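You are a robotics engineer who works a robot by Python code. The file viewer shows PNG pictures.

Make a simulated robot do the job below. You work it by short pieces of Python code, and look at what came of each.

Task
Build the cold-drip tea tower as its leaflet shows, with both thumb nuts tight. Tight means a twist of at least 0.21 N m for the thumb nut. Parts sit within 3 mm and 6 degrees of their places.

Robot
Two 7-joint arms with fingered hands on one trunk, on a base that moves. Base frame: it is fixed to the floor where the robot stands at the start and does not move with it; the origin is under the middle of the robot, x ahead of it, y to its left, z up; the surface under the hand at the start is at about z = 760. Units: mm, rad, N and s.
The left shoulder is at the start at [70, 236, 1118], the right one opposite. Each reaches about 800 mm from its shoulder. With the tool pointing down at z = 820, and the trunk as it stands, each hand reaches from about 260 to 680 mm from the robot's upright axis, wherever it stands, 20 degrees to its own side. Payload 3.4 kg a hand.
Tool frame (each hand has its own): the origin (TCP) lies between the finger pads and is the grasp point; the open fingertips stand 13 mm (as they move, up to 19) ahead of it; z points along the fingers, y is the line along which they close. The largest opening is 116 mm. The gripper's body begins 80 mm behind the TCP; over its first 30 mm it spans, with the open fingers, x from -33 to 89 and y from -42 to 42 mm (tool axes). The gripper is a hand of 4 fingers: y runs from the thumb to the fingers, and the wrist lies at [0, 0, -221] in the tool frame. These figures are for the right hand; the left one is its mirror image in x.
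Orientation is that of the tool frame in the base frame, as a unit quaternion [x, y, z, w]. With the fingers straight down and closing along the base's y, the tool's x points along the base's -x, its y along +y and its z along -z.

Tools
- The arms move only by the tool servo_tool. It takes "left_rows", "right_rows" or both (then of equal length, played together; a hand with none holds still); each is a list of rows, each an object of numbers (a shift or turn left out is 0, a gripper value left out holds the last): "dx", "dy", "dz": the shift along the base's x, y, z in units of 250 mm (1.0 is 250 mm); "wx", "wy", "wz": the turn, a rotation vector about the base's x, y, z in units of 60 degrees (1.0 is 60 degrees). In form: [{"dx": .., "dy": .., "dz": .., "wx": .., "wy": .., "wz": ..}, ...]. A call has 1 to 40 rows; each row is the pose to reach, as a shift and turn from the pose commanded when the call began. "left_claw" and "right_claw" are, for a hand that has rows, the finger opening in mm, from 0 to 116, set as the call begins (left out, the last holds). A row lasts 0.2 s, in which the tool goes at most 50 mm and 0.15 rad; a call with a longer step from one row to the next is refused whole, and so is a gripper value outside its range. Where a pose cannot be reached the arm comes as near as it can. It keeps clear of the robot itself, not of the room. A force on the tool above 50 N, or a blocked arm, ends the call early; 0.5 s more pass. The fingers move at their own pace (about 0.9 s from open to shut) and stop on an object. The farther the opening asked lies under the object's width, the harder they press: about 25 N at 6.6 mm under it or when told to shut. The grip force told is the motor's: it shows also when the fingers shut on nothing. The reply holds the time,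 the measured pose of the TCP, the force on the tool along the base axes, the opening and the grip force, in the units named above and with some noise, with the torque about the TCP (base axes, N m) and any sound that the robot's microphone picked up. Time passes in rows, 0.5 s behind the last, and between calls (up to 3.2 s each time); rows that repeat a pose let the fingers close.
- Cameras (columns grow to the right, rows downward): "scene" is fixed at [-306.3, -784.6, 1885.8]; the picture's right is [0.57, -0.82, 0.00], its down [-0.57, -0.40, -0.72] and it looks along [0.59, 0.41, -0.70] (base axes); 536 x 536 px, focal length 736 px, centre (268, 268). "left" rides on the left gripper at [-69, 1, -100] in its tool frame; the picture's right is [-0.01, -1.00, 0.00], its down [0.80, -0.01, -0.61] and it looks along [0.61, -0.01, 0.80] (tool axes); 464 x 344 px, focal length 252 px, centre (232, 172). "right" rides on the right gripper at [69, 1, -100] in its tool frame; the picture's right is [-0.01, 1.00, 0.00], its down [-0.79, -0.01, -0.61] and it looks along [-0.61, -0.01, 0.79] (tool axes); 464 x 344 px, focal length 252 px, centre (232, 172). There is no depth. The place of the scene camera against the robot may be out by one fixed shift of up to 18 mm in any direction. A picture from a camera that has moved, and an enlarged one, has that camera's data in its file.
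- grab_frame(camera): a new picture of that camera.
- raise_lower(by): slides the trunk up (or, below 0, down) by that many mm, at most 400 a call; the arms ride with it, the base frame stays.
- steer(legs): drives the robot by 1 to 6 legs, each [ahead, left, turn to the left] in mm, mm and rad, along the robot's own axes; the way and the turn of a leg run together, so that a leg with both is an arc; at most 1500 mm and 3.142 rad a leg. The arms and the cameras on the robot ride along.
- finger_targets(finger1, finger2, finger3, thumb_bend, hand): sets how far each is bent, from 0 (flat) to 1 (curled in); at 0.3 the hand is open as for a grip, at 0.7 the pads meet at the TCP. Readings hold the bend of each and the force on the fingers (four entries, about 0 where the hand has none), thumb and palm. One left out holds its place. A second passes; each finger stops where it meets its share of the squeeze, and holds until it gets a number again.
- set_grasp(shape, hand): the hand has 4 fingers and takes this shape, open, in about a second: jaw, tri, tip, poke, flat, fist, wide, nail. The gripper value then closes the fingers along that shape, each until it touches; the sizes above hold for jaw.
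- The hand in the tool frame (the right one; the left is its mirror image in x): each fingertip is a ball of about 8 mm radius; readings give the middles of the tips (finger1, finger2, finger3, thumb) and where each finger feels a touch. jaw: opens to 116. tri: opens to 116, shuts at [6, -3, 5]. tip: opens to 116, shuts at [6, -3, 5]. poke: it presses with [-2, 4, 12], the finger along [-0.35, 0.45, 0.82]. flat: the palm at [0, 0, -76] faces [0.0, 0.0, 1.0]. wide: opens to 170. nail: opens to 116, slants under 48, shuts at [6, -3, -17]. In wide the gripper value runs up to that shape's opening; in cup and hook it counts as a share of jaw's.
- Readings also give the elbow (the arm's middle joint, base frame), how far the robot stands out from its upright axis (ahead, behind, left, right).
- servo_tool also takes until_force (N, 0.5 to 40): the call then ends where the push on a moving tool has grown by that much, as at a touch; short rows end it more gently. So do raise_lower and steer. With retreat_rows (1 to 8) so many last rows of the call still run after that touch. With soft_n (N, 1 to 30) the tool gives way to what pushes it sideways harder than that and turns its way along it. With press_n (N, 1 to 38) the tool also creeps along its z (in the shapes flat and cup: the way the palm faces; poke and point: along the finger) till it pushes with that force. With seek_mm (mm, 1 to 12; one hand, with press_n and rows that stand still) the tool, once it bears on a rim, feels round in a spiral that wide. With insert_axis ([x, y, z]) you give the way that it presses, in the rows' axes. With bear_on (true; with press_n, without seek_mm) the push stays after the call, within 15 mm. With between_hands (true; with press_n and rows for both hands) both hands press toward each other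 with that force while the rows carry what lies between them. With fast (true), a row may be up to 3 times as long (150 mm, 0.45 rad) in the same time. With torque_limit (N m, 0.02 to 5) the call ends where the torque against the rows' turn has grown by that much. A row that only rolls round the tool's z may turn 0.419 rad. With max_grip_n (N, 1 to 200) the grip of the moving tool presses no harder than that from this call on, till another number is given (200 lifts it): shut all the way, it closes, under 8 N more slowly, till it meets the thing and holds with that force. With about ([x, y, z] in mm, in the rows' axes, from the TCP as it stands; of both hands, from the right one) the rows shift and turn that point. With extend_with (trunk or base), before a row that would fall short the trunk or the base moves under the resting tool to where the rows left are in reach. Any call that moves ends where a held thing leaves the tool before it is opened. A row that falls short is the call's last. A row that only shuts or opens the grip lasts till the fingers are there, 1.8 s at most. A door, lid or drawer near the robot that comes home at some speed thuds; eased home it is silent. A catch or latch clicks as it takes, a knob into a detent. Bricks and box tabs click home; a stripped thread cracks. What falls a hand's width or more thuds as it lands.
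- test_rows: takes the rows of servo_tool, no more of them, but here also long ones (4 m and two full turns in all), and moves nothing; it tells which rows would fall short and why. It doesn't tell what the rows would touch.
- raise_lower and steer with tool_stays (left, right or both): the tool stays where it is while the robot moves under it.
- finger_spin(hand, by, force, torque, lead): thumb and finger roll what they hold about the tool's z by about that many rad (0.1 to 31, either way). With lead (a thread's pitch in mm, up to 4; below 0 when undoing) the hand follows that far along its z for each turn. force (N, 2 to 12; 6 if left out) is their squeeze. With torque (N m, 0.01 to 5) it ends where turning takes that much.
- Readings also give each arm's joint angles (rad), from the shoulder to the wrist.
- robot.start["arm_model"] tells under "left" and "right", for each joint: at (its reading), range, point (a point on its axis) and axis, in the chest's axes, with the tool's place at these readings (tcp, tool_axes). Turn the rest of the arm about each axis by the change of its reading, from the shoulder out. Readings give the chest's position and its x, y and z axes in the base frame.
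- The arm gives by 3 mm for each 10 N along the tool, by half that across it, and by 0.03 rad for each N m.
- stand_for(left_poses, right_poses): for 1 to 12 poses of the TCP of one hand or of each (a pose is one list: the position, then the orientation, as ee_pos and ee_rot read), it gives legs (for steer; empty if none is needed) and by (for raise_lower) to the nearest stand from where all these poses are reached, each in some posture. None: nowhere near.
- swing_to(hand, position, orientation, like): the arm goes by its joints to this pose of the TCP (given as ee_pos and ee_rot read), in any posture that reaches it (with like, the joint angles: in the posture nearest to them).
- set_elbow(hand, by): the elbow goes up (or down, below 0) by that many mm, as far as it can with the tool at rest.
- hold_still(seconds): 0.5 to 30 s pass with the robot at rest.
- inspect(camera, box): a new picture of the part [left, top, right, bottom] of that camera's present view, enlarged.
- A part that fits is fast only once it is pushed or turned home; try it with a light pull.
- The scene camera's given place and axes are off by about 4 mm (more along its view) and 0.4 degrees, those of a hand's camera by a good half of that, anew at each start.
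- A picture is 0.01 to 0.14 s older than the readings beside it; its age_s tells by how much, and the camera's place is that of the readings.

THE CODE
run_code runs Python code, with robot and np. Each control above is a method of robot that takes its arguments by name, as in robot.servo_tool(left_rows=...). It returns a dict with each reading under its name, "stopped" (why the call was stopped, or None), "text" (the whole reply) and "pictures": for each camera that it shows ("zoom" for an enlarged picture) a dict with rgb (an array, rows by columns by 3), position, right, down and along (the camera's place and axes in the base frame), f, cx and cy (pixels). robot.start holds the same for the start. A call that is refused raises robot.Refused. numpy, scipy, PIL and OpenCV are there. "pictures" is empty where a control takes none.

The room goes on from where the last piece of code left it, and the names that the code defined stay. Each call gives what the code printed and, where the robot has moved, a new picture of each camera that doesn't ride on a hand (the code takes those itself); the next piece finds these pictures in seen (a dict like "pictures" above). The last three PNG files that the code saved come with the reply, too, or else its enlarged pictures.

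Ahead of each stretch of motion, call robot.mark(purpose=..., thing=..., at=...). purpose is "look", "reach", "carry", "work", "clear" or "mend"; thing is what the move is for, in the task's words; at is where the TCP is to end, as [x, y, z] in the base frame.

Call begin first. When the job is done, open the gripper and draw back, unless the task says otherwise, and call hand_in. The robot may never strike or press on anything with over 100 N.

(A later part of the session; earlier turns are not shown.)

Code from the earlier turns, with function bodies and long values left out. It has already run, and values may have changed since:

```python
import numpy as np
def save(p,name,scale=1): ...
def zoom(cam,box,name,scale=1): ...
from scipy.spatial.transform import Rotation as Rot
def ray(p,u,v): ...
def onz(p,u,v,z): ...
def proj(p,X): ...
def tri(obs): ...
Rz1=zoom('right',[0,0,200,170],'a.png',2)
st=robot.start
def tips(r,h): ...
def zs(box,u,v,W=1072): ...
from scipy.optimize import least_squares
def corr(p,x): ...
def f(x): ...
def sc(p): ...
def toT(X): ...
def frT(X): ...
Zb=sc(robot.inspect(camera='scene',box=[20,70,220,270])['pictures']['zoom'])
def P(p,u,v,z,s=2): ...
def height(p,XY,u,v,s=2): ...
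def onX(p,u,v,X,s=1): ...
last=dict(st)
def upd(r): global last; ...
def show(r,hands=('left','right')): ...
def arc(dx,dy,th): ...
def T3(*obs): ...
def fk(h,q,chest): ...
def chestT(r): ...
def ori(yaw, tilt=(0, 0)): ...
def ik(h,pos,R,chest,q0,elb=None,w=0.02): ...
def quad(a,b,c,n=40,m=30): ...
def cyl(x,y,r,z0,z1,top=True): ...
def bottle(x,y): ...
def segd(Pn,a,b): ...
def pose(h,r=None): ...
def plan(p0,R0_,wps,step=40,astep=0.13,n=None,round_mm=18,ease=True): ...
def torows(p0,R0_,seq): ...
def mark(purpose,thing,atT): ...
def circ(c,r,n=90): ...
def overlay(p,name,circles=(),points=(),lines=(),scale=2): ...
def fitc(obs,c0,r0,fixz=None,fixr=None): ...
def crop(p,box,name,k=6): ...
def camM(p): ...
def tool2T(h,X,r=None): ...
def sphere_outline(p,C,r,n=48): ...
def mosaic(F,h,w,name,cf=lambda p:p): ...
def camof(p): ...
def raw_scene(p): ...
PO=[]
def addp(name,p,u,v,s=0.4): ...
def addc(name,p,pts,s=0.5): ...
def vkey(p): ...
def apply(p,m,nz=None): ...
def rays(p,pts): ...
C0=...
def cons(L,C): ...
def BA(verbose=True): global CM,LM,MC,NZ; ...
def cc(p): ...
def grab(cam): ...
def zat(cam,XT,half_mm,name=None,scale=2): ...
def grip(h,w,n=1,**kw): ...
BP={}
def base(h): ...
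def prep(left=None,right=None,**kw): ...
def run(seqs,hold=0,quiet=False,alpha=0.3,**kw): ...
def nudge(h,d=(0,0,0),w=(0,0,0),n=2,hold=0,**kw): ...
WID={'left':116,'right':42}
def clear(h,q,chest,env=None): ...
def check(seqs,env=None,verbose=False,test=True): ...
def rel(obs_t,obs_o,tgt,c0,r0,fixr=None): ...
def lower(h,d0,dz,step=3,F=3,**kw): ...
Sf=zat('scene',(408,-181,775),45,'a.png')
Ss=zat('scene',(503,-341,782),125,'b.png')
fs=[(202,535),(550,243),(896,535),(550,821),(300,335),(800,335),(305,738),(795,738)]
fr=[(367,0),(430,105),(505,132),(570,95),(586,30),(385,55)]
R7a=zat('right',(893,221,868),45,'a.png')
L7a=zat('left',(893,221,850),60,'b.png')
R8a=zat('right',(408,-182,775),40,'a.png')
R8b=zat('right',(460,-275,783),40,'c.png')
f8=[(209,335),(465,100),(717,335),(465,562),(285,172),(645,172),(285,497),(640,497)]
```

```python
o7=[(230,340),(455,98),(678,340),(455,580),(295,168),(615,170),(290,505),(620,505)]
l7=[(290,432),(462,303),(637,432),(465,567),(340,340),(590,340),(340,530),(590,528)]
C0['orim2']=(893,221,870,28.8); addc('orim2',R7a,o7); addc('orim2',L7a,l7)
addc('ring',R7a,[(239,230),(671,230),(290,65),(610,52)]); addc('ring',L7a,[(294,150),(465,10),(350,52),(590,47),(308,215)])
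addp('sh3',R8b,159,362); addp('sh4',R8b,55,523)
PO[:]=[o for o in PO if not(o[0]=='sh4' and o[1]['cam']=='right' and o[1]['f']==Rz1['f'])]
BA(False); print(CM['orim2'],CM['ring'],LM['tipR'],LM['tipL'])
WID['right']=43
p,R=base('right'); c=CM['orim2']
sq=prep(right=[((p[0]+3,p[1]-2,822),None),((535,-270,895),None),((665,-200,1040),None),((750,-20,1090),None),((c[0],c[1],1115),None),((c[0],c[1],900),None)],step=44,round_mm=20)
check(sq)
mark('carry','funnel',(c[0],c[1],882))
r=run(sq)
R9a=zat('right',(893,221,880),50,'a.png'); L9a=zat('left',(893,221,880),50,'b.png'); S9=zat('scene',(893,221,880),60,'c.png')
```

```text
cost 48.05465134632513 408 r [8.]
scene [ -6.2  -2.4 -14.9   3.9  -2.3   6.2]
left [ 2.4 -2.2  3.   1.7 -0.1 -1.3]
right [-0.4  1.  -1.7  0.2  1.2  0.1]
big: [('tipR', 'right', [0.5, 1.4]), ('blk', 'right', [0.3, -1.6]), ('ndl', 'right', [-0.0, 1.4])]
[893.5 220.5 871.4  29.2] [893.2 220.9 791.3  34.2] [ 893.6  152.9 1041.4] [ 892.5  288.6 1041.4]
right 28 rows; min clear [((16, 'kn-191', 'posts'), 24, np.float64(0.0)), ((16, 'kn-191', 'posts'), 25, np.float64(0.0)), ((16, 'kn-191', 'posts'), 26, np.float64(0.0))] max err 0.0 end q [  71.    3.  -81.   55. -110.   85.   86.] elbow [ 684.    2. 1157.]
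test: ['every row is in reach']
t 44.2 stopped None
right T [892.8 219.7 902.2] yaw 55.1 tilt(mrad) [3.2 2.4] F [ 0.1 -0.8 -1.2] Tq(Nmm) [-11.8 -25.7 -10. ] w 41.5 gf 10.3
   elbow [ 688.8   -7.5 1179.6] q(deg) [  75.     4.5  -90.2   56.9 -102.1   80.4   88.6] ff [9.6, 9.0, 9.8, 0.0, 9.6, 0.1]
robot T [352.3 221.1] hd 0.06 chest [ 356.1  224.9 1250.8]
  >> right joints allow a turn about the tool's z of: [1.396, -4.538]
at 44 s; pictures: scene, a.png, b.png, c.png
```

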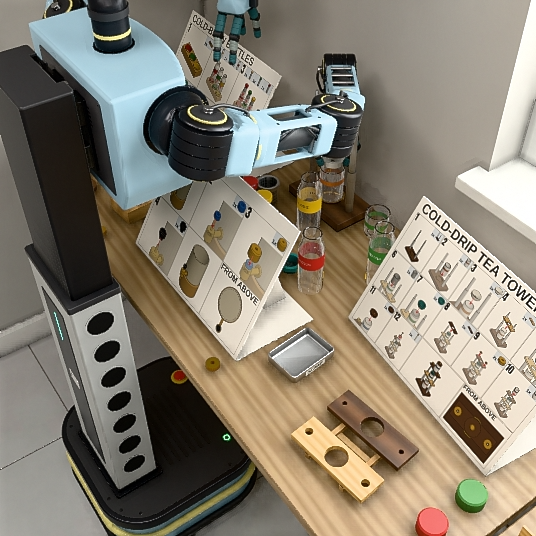

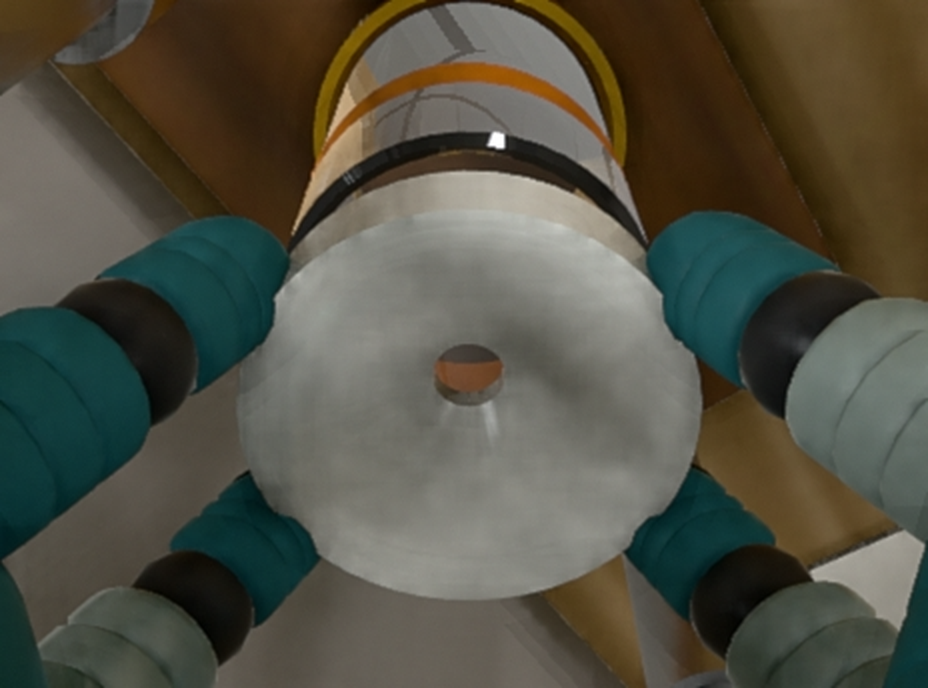

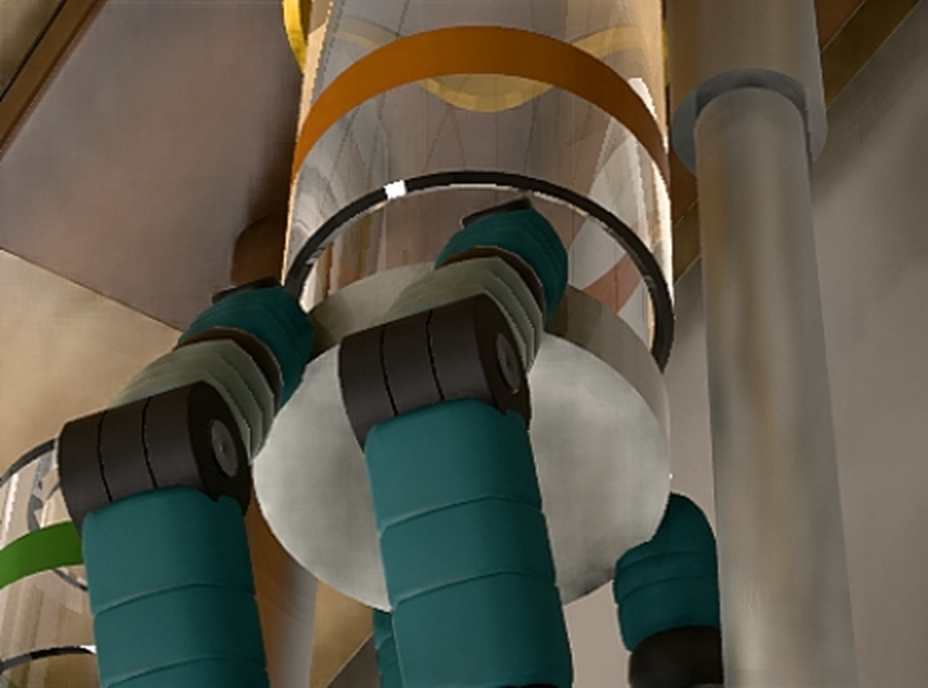

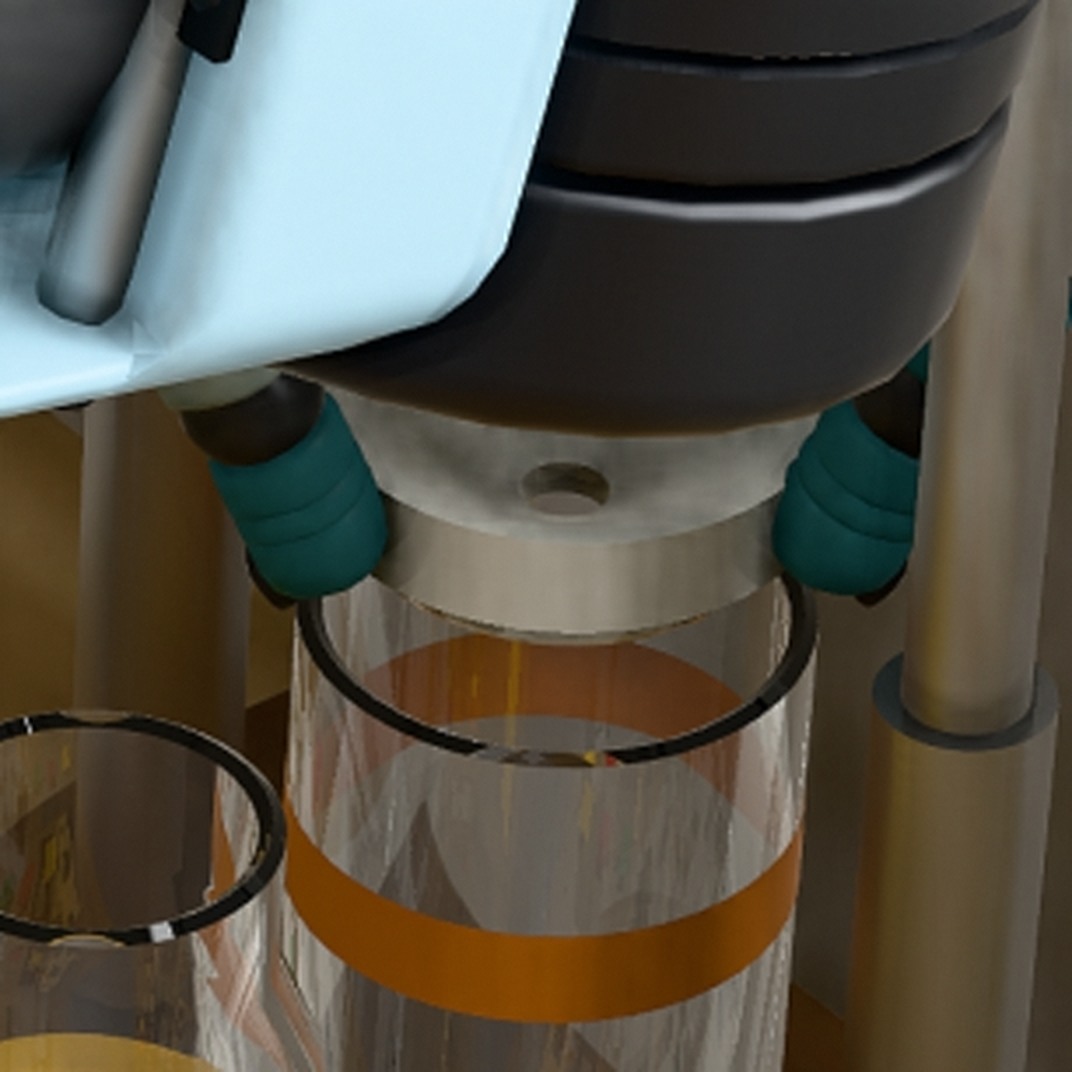

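```python
x=rel([(R9a,[(467,130),(380,147),(560,148),(310,210),(630,215)]),(L9a,[(475,170),(350,205),(600,200),(285,285),(677,325),(650,250)])],
      [(R9a,[(236,408),(702,408),(470,209),(475,601),(330,248),(610,247),(345,571),(600,571)]),(L9a,[(253,470),(670,480),(330,350),(600,358),(320,580),(600,588)])],CM['orim2'],(893,221,903),29.1)
```

```text
circle [893.28, 222.04, 871.37, 29.22] rms 0.29
circle [893.66, 219.69, 871.37, 29.22] rms 0.20
circle [892.31, 219.49, 903.14, 29.16] rms 0.20
offset from target [-1.15, -1.01, 31.77]
at 44 s; pictures: none, as the robot has not moved
```

```python
r=lower('right',(1.1,1.0),25,step=2.5,F=2.5)
R10a=zat('right',(893,221,875),50,'a.png'); L10a=zat('left',(893,221,875),50,'b.png'); S10=zat('scene',(893,221,870),60,'c.png')
```

```text
t 46.7 stopped stopped in row 10 (right hand): the force on the tool changed by as much as was asked; the commanded pose now lies on the row's line, as far along as the tool got
right T [894.  221.9 882.7] yaw 55.1 tilt(mrad) [ 2.8 -0.4] F [-0.3  1.1  0.4] Tq(Nmm) [ 2.4 22.2 10. ] w 41.5 gf 10.1
   elbow [ 686.8    0.2 1166.5] q(deg) [  73.2    3.   -91.    53.8 -102.8   78.4   87.4] ff [10.0, 9.4, 10.2, 0.1, 9.8, 0.1]
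robot T [352.3 221.1] hd 0.06 chest [ 356.1  225.  1250.7]
  >> right joints allow a turn about the tool's z of: [1.571, -4.538]
  >> stopped in row 10 (right hand): the force on the tool changed by as much as was asked; the commanded pose now lies on the row's line, as far along as the tool got
at 47 s; pictures: scene, a.png, b.png, c.png
```

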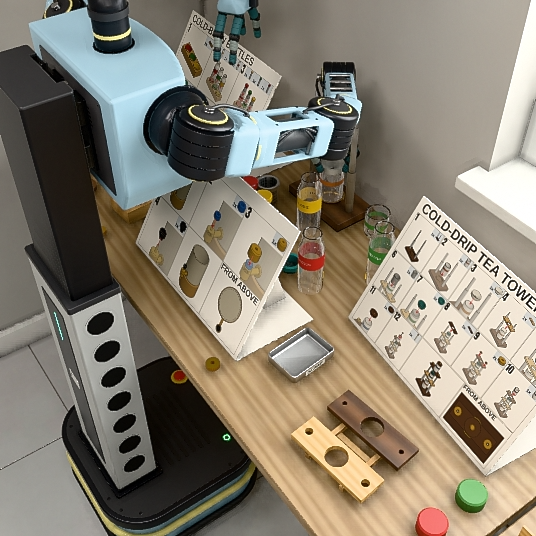

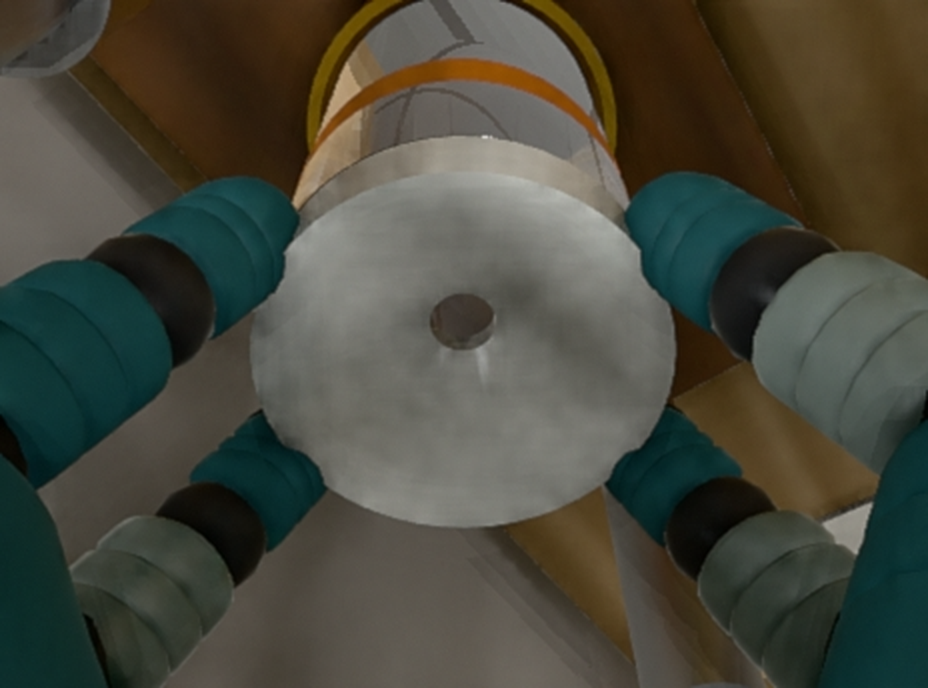

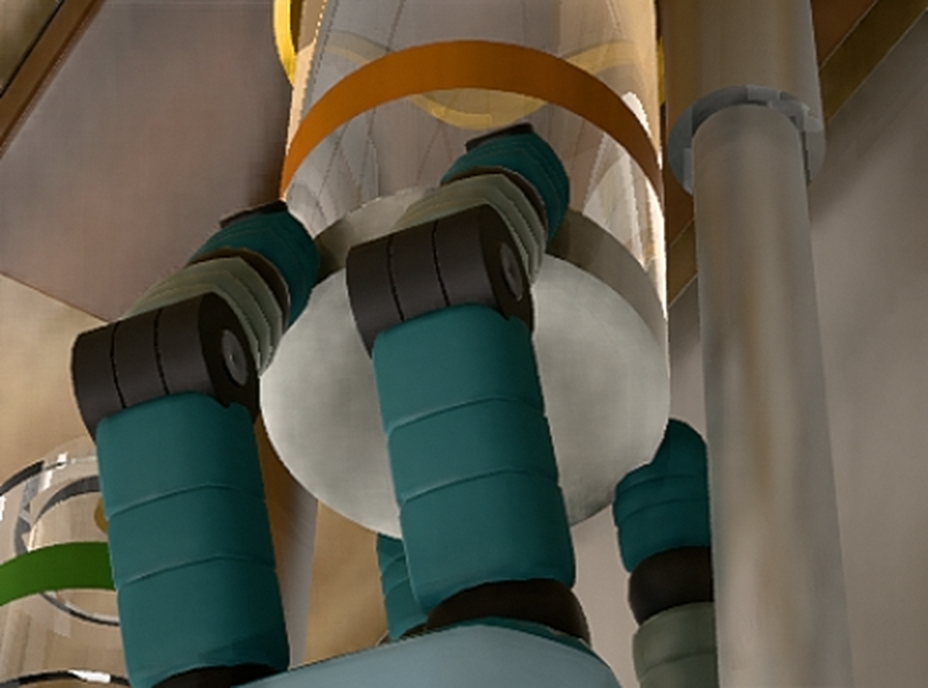

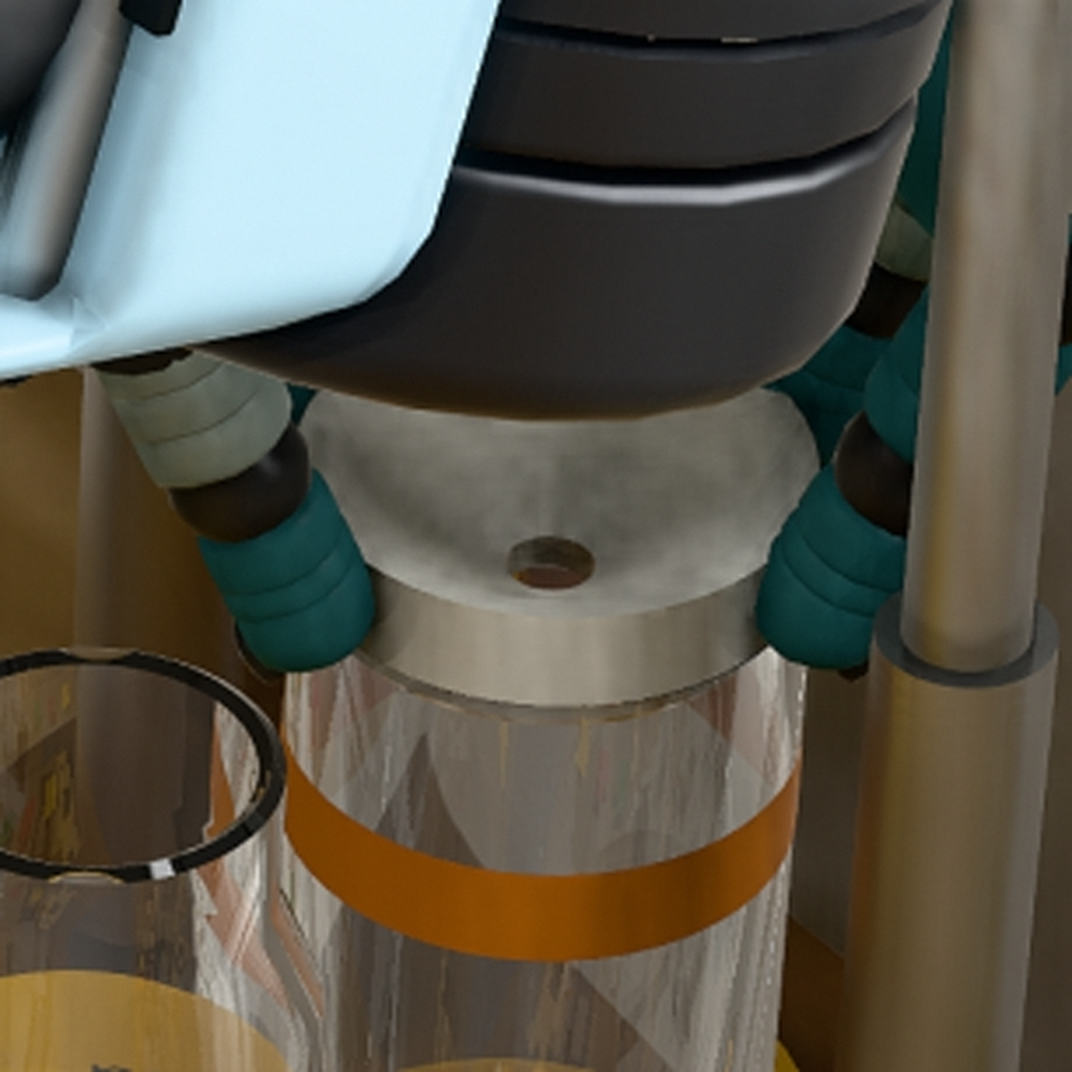

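```python
p,R=base('right')
WID['right']=66
mark('clear','funnel',(p[0],p[1],1075))
s=[(p,R),(p,R)]+plan(p,R,[((p[0],p[1],1075),None)],step=45)
r=run({'right':s},right_claw=64)
R11a=zat('right',(893,221,880),45,'a.png'); L11a=zat('left',(893,221,870),55,'b.png')
WID['right']=116
sq=prep(right=[((880,197,1105),None),((750,-20,1090),ori(60)),((665,-200,1040),ori(72)),((510,-335,900),ori(88)),((436.5,-349.7,835),ori(91.6))],step=46,round_mm=20)
check(sq)
```

```text
t 49.9 stopped None
right T [ 894.  222. 1076.] yaw 55.1 tilt(mrad) [3.2 2.4] F [-0.8  0.1 -0.3] Tq(Nmm) [-12.9   5.9 -20. ] w 63.9 gf 0.2
   elbow [ 697.9  -15.4 1263.9] q(deg) [ 90.8   6.4 -81.6  62.9 -93.4  97.6  91.4] ff [0.0, 0.0, 0.1, 0.0, 0.0, 0.1]
robot T [352.2 221. ] hd 0.06 chest [ 356.   224.9 1250.8]
  >> right joints allow a turn about the tool's z of: [1.396, -4.538]
right 21 rows; min clear [((28, 'f-19-1', 'wall'), 0, np.float64(0.0)), ((47, 'f-19-1', 'wall'), 1, np.float64(0.0)), ((55, 'f-19-1', 'posts'), 2, np.float64(0.0))] max err 0.0 end q [  79.  134. -125.  107.  -96.   47.  -29.] elbow [ 254. -224. 1266.]
test: ['every row is in reach']
at 50 s; pictures: scene, a.png, b.png
```

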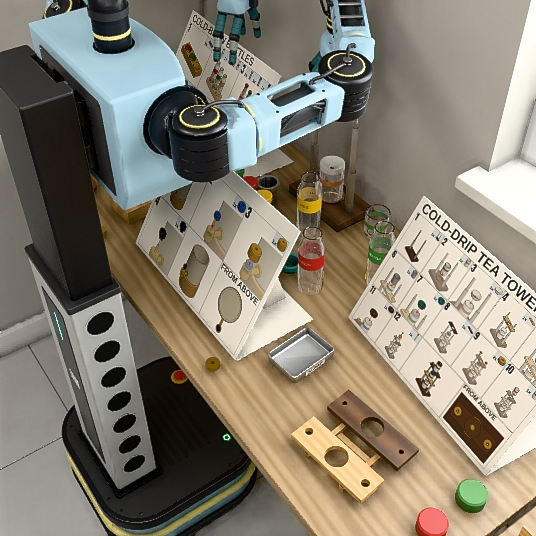

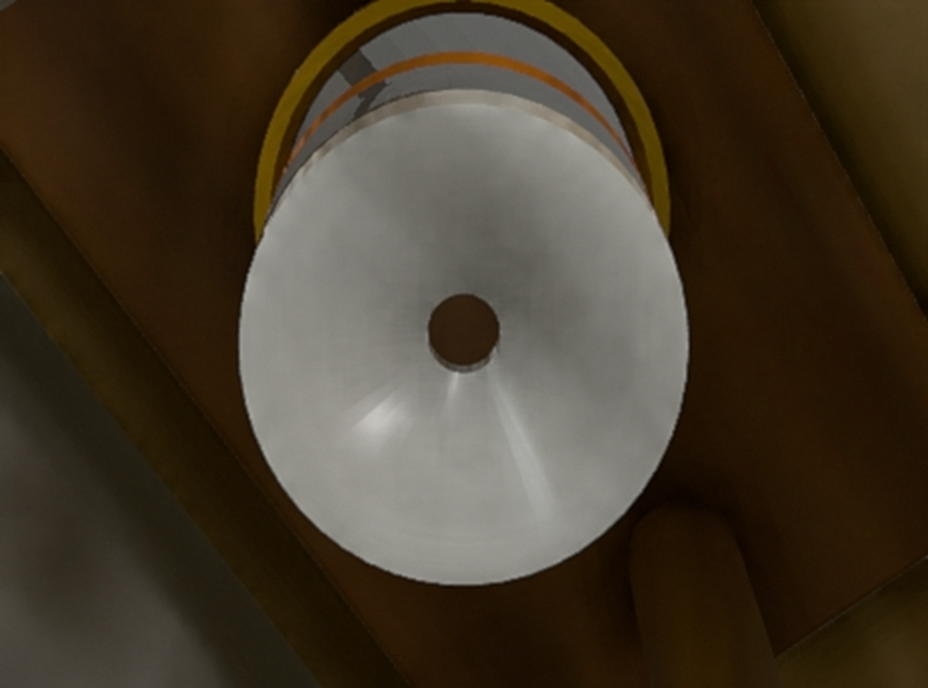

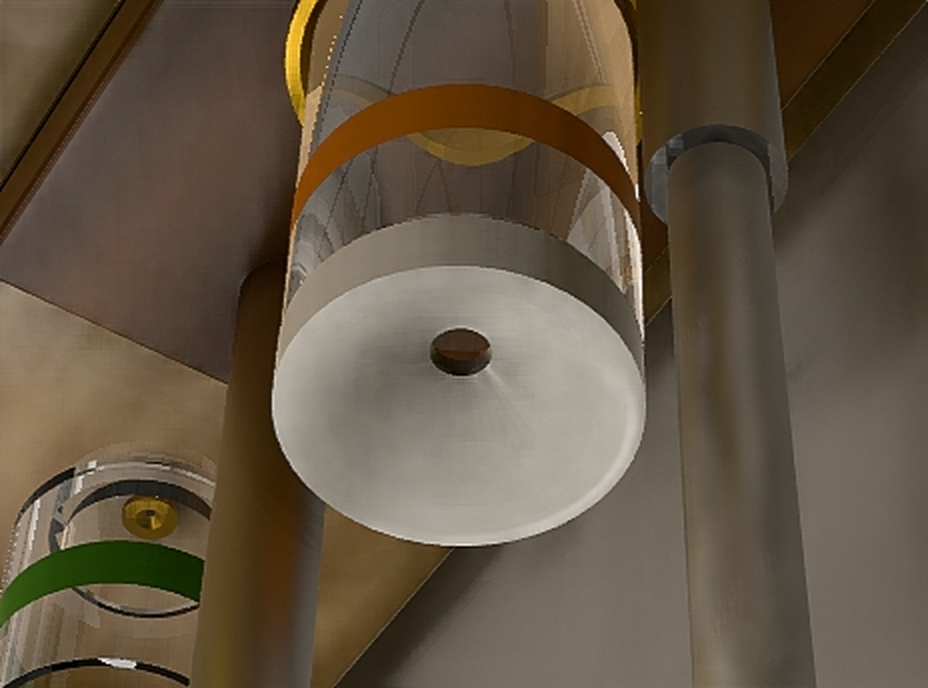

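```python
mark('reach','light wooden shelf',(436.5,-349.7,783))
r=run(sq,right_claw=112)
R12=grab('right'); save(R12,'r.png',2); R12a=zat('right',(456,-325,783),75,'a.png'); S12=zat('scene',(450,-347,800),110,'b.png')
```

```text
t 54.8 stopped None
right T [ 435.1 -352.3  832.5] yaw 91.7 tilt(mrad) [1.1 1.7] F [0.3 0.2 0.4] Tq(Nmm) [-22.2   2.4 -30. ] w 112.7 gf 0.1
   elbow [ 260.  -235.1 1276.2] q(deg) [  76.4  131.5 -125.4  106.3  -93.8   43.9  -28.2] ff [0.1, 0.1, 0.0, 0.0, 0.1, 0.0]
robot T [352.3 221.1] hd 0.06 chest [ 354.7  222.8 1253.6]
  >> right joints allow a turn about the tool's z of: [3.491, -2.443]
at 55 s; pictures: scene, r.png, a.png, b.png
```

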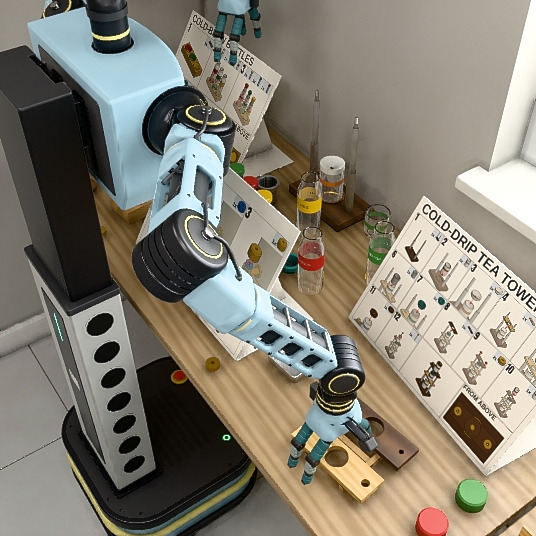

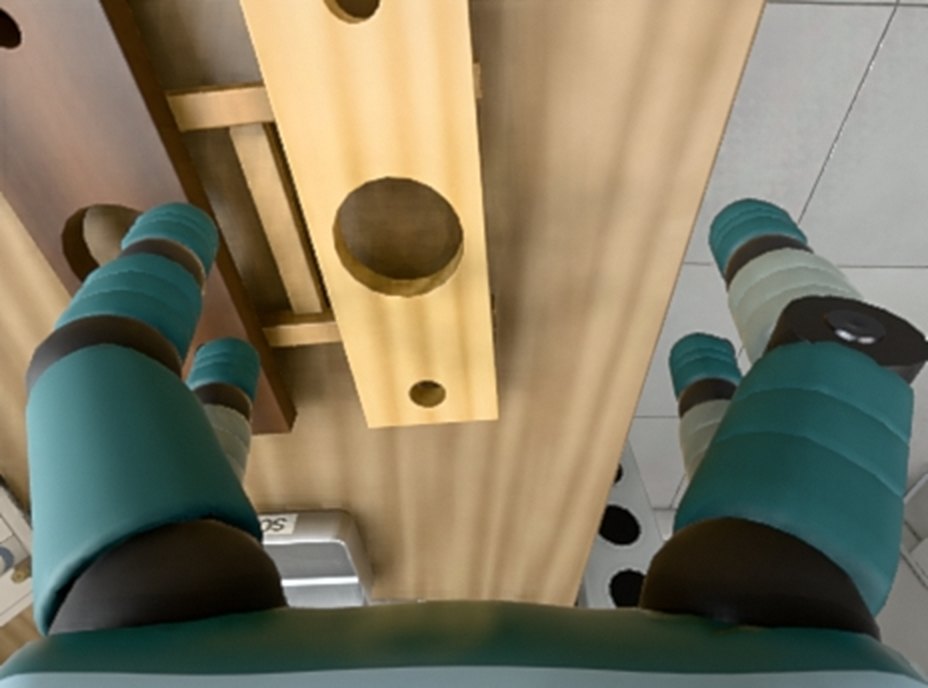

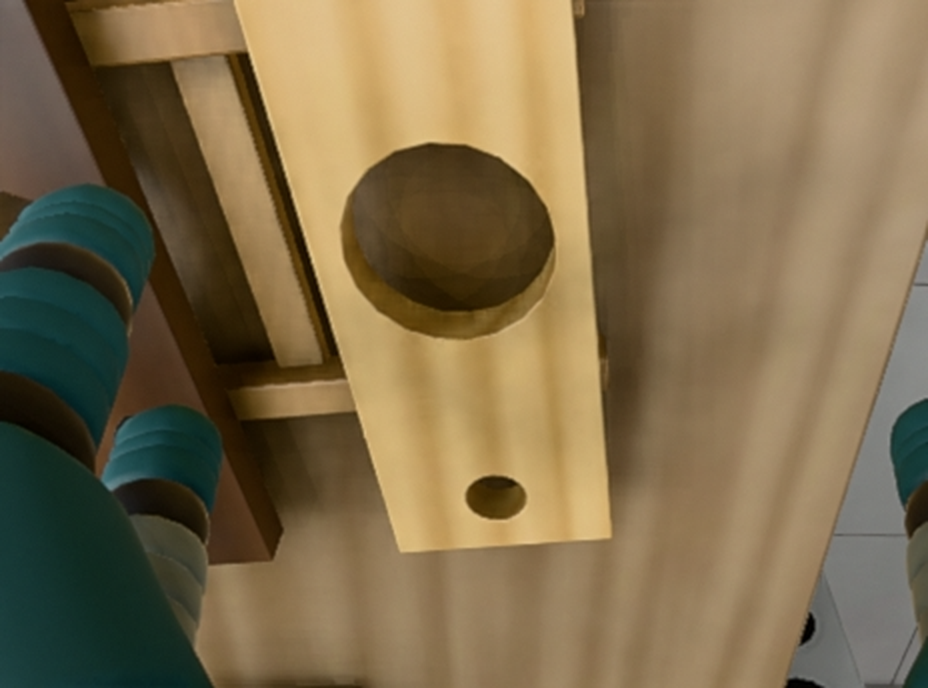

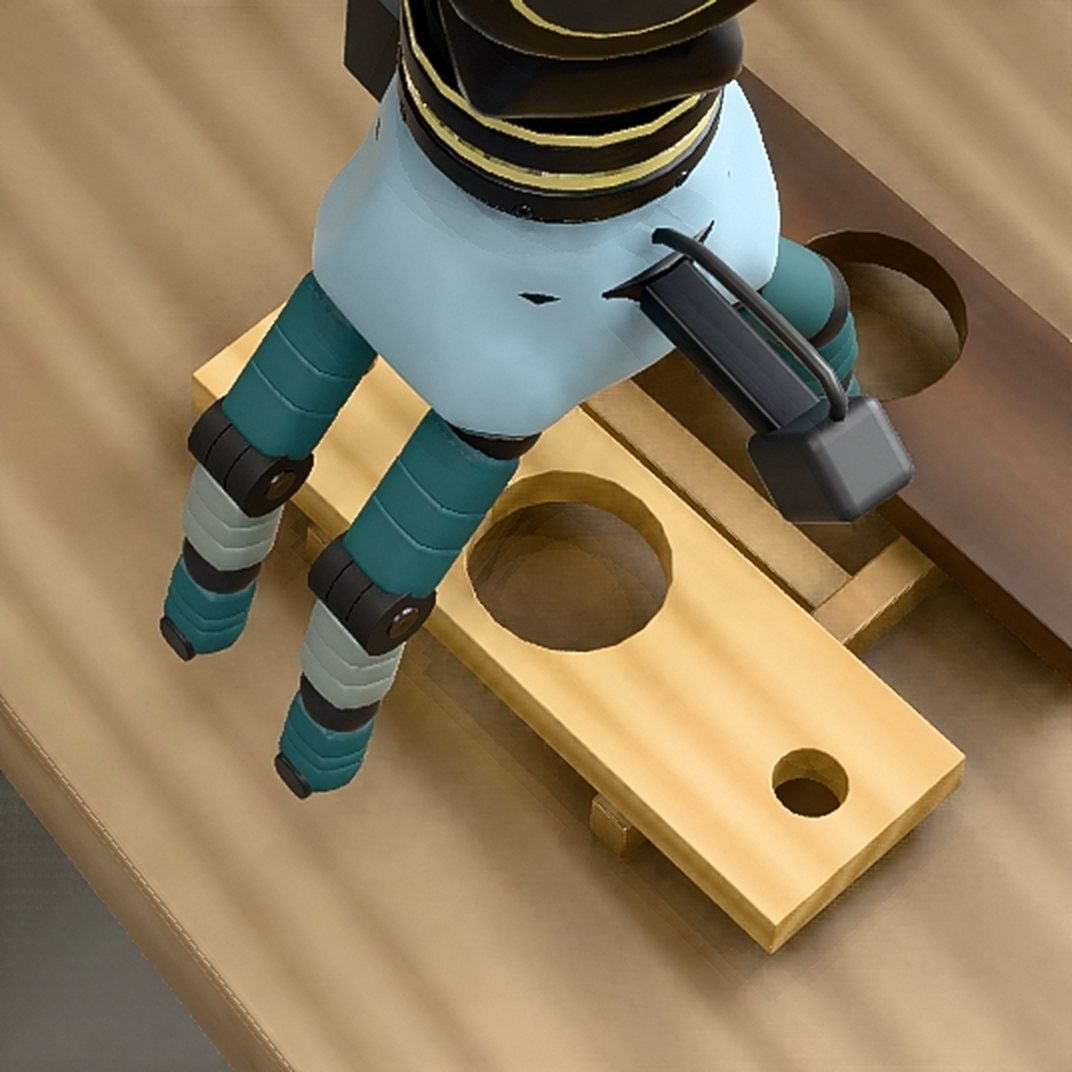

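```python
q=cc(R12a)
print('far hole',P(q,496,497,783.5),'corners',P(q,400,552,783.5),P(q,611,538,783.5))
xc=fitc([(q,[(342,235),(440,142),(555,243),(460,339),(375,165),(520,170),(380,312),(525,312)])],(458,-347,783.5),21,fixz=783.5)
xh=fitc([(q,[(465,497),(495,475),(526,497),(497,519)])],(450,-280,783.5),8,fixz=783.5)
print('edges',P(q,234,0,783.5),P(q,572,0,783.5))
print('rail',P(q,92,65,772),P(q,245,52,772),P(q,228,390,772),P(q,345,378,772))
# box on the hand's back (left hand at start)
Zb2=cc(Zb); pL,RL=np.array(st['left_ee_pos']),Rot.from_quat(st['left_ee_rot'])
def sym(a,b):
    def f(x):
        return list(proj(Zb2,pL+RL.apply([x[0],x[1],x[2]]))*2-a)+list(proj(Zb2,pL+RL.apply([x[0],-x[1],x[2]]))*2-b)
    s=least_squares(f,[45,10,-120]); return s.x,s.fun
print(sym((307,217),(337,235)),sym((322,293),(352,310)))
```

```text
far hole [ 450.2 -280.4  783.5] corners [ 476.1 -260.1  783.5] [ 420.5 -266.2  783.5]
circle [457.92, -348.32, 783.5, 21.3] rms 0.19
circle [450.3, -280.24, 783.5, 7.58] rms 0.05
edges [ 491.1 -392.8  783.5] [ 434.8 -393.9  783.5]
rail [ 524.  -378.9  772. ] [ 494.9 -381.7  772. ] [ 515.2 -304.   772. ] [ 486.4 -308.1  772. ]
(array([  48.1,    7.2, -122.2]), array([-0.9,  2.2,  0.9, -2.2])) (array([ 48.4,   7.2, -93.5]), array([-0.7,  1.6,  0.7, -1.6]))
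at 55 s; pictures: none, as the robot has not moved
```

```python
BP.pop('right',None)
r=run(prep(right=[((436.0,-350.5,815),ori(91.6)),((436.0,-350.5,783.2),None)],step=20))
def bend(y): return 0.3+(66-abs(y))/145
def ft(h,**kw):
    r=upd(robot.finger_targets(hand=h,**kw)); show(r,(h,)); print('   tips',r[h+'_fingertips'],r[h+'_bend']); return r
r=ft('right',finger1=bend(19.5),finger2=bend(23))
R13=grab('right'); save(R13,'r.png',2); S13=zat('scene',(450,-347,790),80,'b.png')
```

```text
t 57.2 stopped None
right T [ 439.1 -349.6  784.2] yaw 91.8 tilt(mrad) [-2.2  3.9] F [-0.6 -1.   0.3] Tq(Nmm) [-15.3 -16.3 -20. ] w 112.7 gf 0.0
   elbow [ 285.6 -248.1 1252.4] q(deg) [  80.2  124.5 -135.1  100.5  -94.5   36.9  -25.8] ff [0.0, 0.1, 0.0, 0.0, 0.1, 0.0]
robot T [352.3 221.1] hd 0.06 chest [ 354.2  222.5 1247. ]
  >> right joints allow a turn about the tool's z of: [3.491, -2.443]
t 58.7 stopped None
right T [ 439.1 -349.5  784.4] yaw 91.7 tilt(mrad) [-2.2  3.9] F [-0.2  0.8  0.5] Tq(Nmm) [-24.6 -19.8 -10. ] w 91.2 gf 0.1
   elbow [ 285.6 -249.  1250.3] q(deg) [  80.2  124.5 -135.   100.5  -94.6   36.9  -25.7] ff [0.0, 0.0, 0.0, 0.0, 0.1, 0.1]
robot T [352.3 221.1] hd 0.06 chest [ 354.2  222.5 1247. ]
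   tips [[19.4, 41.8, 8.8], [-19.1, 41.7, 10.3], [-19.7, -64.6, 4.8], [18.2, -64.5, 4.8]] [0.46, 0.46, 0.31, 0.31]
at 59 s; pictures: scene, r.png, b.png
```

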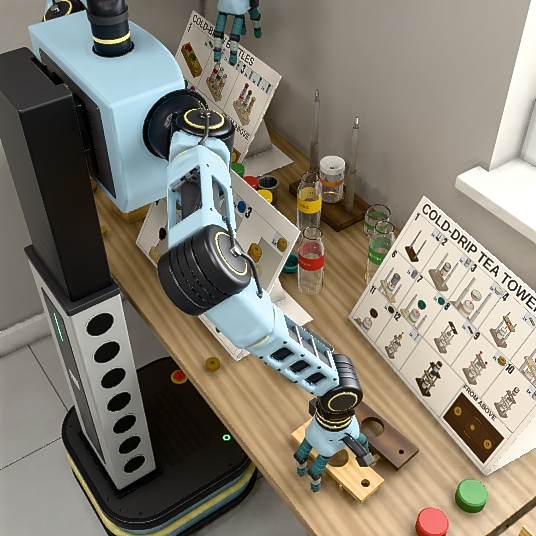

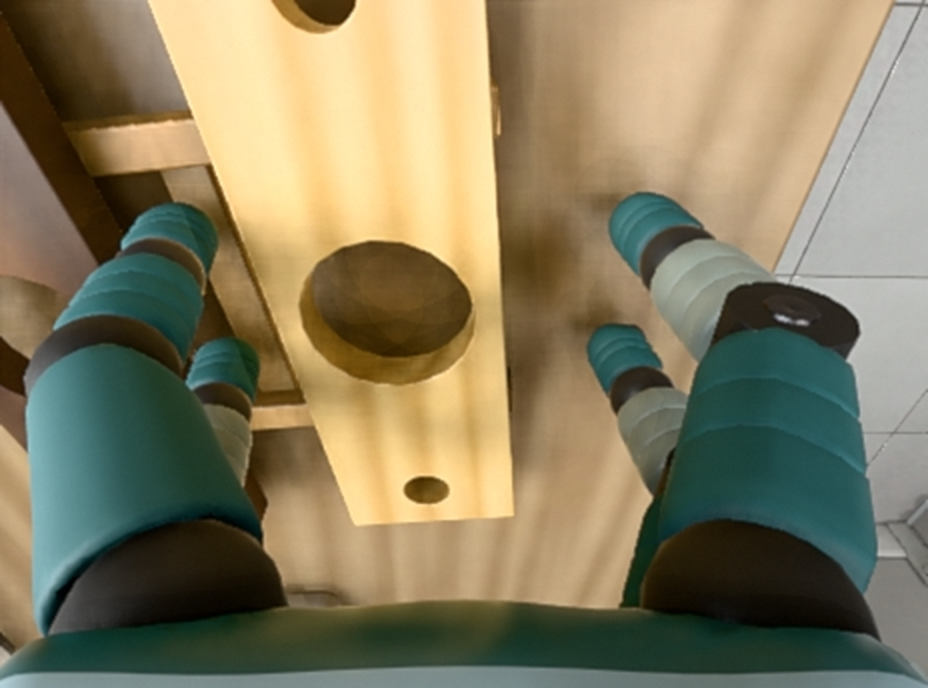

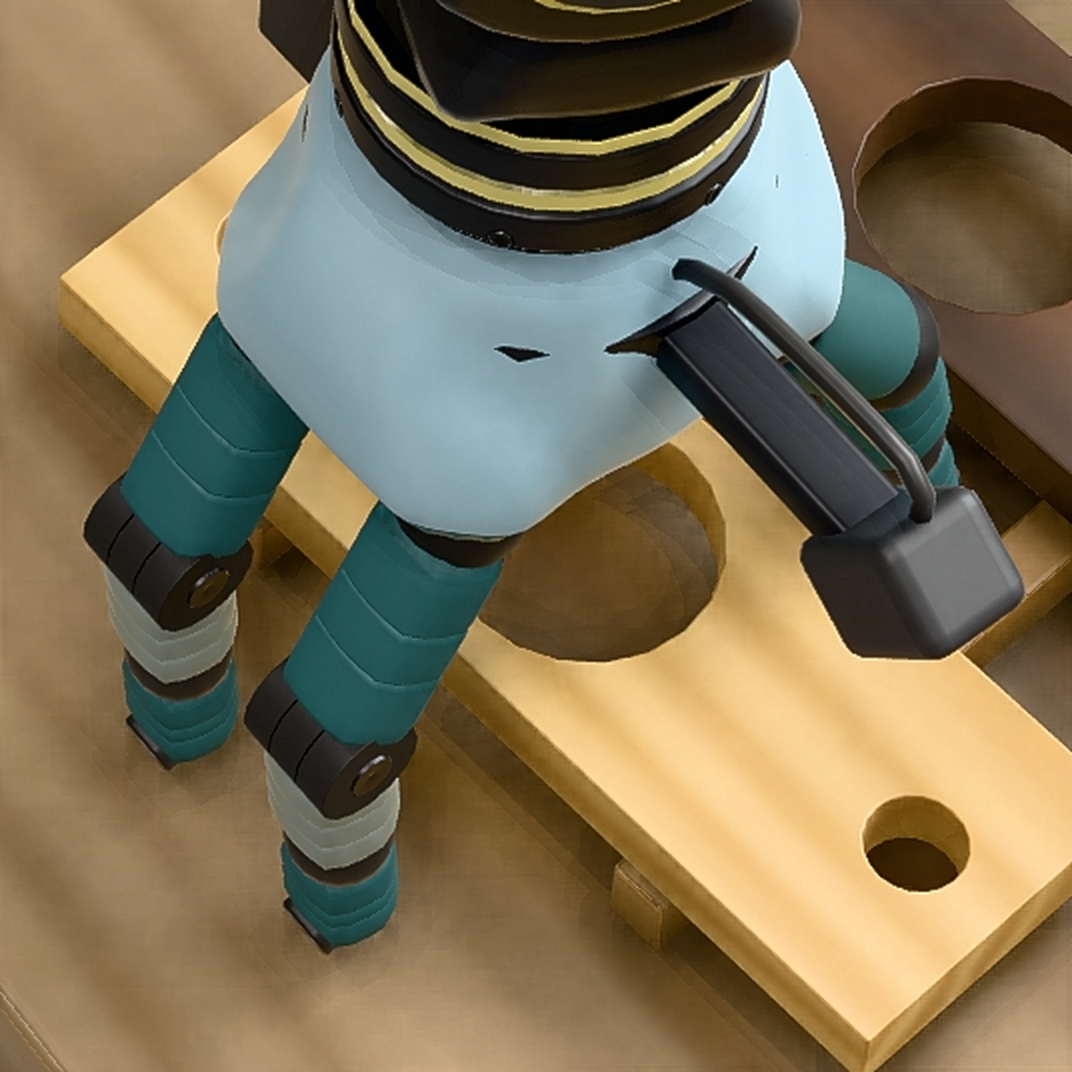

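```python
R13=grab('right'); save(R13,'r.png',2); print(R13['age_s'],toT(R13['position']))
print(last['text'])
```

```text
0.045 [ 439.5 -418.2  884.5]
time: 58.7
left_ee_pos: [872.6, 128.2, 1131.3]
left_ee_rot: [0.774, -0.633, 0.001, 0.001]
left_wrist_force: [-1.0, 0.5, -0.9]
left_mean force: [-0.14, -0.07, 0.01]
left_torque: [-0.06, 0.01, 0.02]
left_grip_width: 116.0
left_gripper_force: 0.1
left_shape: jaw
left_bend: [0.3, 0.3, 0.3, 0.3]
left_finger forces: [0.1, 0.0, 0.1, 0.1, 0.0, 0.0]
left_fingertips: [[-18.2, 66.5, 4.4], [19.1, 66.7, 5.0], [19.6, -66.9, 5.1], [-19.1, -66.1, 4.9]]
left_joint angles: [2.023, 0.951, -1.756, 1.97, -1.257, 1.639, 1.562]
left_elbow: [782.3, 420.7, 1319.8]
right_ee_pos: [289.7, -480.6, 784.4]
right_ee_rot: [-0.583, 0.813, 0.002, 0.001]
right_wrist_force: [0.1, 0.8, 0.5]
right_mean force: [0.08, -0.05, -0.28]
right_torque: [-0.03, -0.01, -0.01]
right_grip_width: 91.2
right_gripper_force: 0.1
right_shape: fingers
right_bend: [0.46, 0.46, 0.31, 0.31]
right_finger forces: [0.0, 0.0, 0.0, 0.0, 0.1, 0.1]
right_fingertips: [[19.4, 41.8, 8.8], [-19.1, 41.7, 10.3], [-19.7, -64.6, 4.8], [18.2, -64.5, 4.8]]
right_joint angles: [1.4, 2.173, -2.356, 1.754, -1.651, 0.644, -0.449]
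right_elbow: [180.9, -332.9, 1250.3]
trunk travel left (down, up): [-754.0, 186.0]
robot x, y, heading: [407.3, 84.4, -0.355]
stands out: [500.0, 263.0, 509.0, 668.0]
chest position: [409.5, 85.1, 1247.0]
chest axes: [[0.9383, -0.3459, -0.001], [0.3459, 0.9383, 0.0009], [0.0007, -0.0012, 1.0]]
at 59 s; pictures: r.png
```

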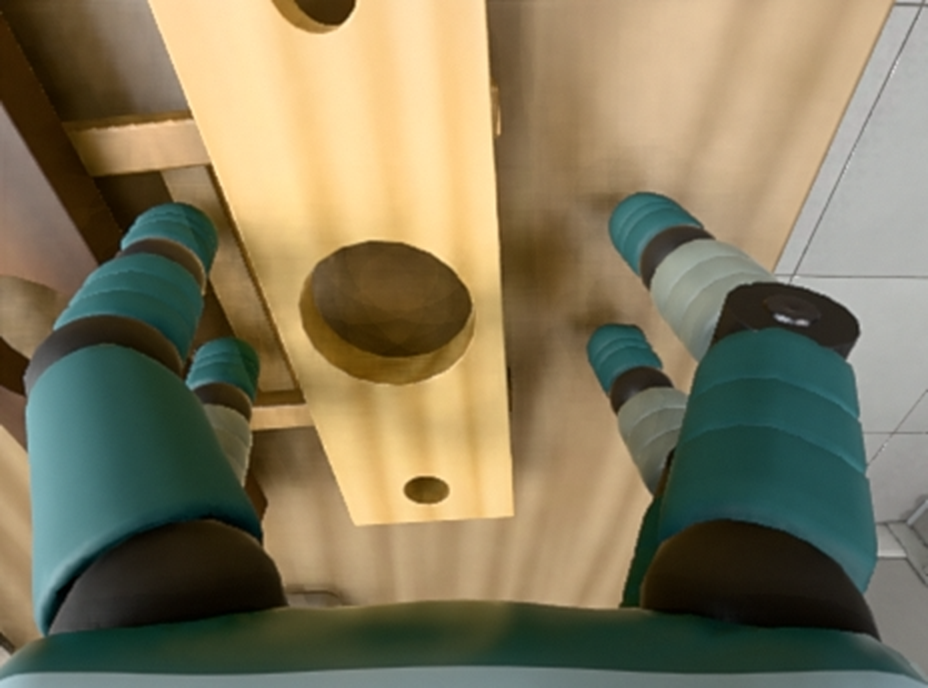

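```python
BP.pop('right',None)
r=nudge('right',(-3.2,-0.6,-0.5),n=2); print(r['right_fingertips'],r['right_bend'])
R13=grab('right'); save(R13,'r.png',2)
```

```text
t 59.8 stopped None
right T [ 433.8 -347.8  784.5] yaw 91.7 tilt(mrad) [-2.2  3.9] F [1.1 0.4 0.9] Tq(Nmm) [ -5.9 -12.9  10. ] w 76.6 gf 0.0
   elbow [ 283.8 -252.  1253.7] q(deg) [  79.9  125.  -135.1  100.6  -94.4   36.6  -26.3] ff [0.0, 0.1, 0.1, 0.1, 0.0, 0.0]
robot T [352.3 221.1] hd 0.06 chest [ 354.2  222.5 1247. ]
  >> right joints allow a turn about the tool's z of: [3.491, -2.443]
[[19.2, 27.3, 8.2], [-18.8, 32.3, 8.4], [-19.7, -64.6, 4.8], [18.2, -64.5, 4.8]] [0.56, 0.52, 0.31, 0.31]
at 60 s; pictures: scene, r.png
```

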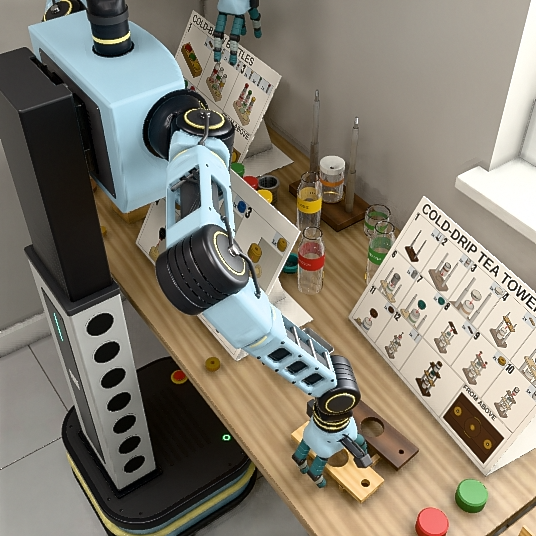

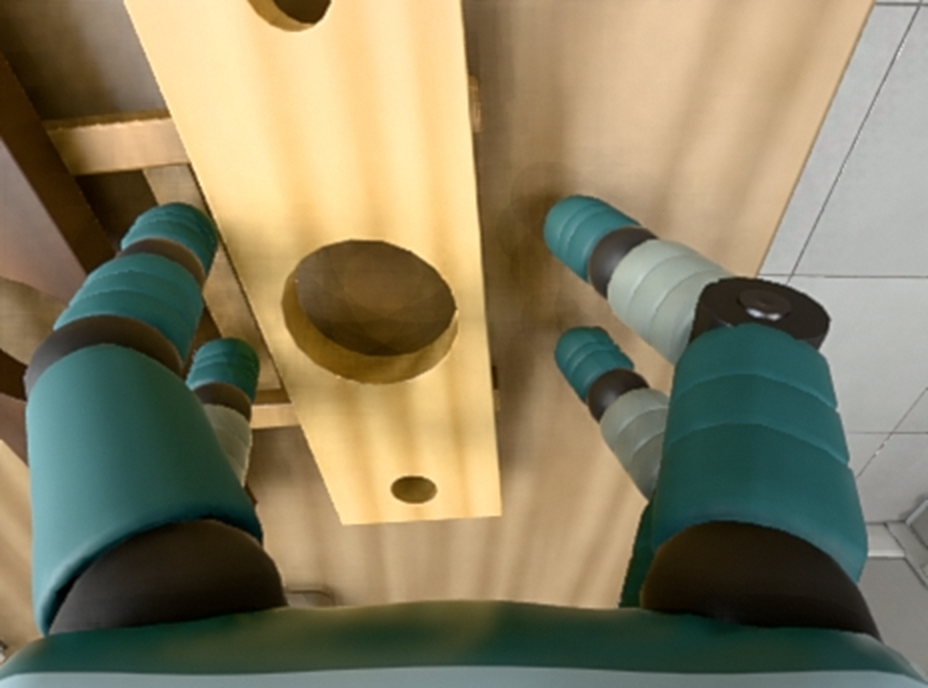

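```python
r=ft('right',finger1=0.76,finger2=0.74,finger3=0.365,thumb_bend=0.342)
r=upd(robot.hold_still(seconds=1.0)); show(r,('right',)); print(r['right_fingertips'],r['right_bend'])
R14=grab('right'); save(R14,'r.png',2); S14=zat('scene',(450,-347,790),90,'b.png')
```

```text
t 61.3 stopped None
right T [ 433.9 -347.9  784.3] yaw 91.8 tilt(mrad) [-1.1  5.6] F [-0.2  0.7 -1.3] Tq(Nmm) [24.6 19.8 10. ] w 54.6 gf 4.2
   elbow [ 283.8 -252.  1253.7] q(deg) [  79.9  124.9 -135.2  100.6  -94.4   36.6  -26.3] ff [2.2, 2.0, 1.4, 0.0, 2.7, 0.1]
robot T [352.3 221.1] hd 0.06 chest [ 354.2  222.4 1247. ]
   tips [[18.6, 7.5, 1.7], [-18.0, 11.1, 2.6], [-19.1, -58.1, 3.6], [18.0, -62.9, 3.7]] [0.71, 0.69, 0.35, 0.34]
t 62.3 stopped None
right T [ 434.  -347.8  784.7] yaw 91.8 tilt(mrad) [2.2 3.3] F [ 0.2 -0.2  0.1] Tq(Nmm) [-10.7 -57.3 -10. ] w 54.1 gf 7.0
   elbow [ 282.  -250.1 1250.5] q(deg) [  79.9  125.  -135.1  100.7  -94.4   36.5  -26.3] ff [3.4, 3.2, 2.0, 0.0, 5.5, 0.0]
robot T [352.3 221.1] hd 0.06 chest [ 354.2  222.6 1247. ]
[[18.6, 7.5, 1.7], [-18.0, 11.1, 2.6], [-18.8, -59.0, 3.7], [17.9, -61.4, 5.5]] [0.71, 0.68, 0.36, 0.32]
at 62 s; pictures: scene, r.png, b.png
```

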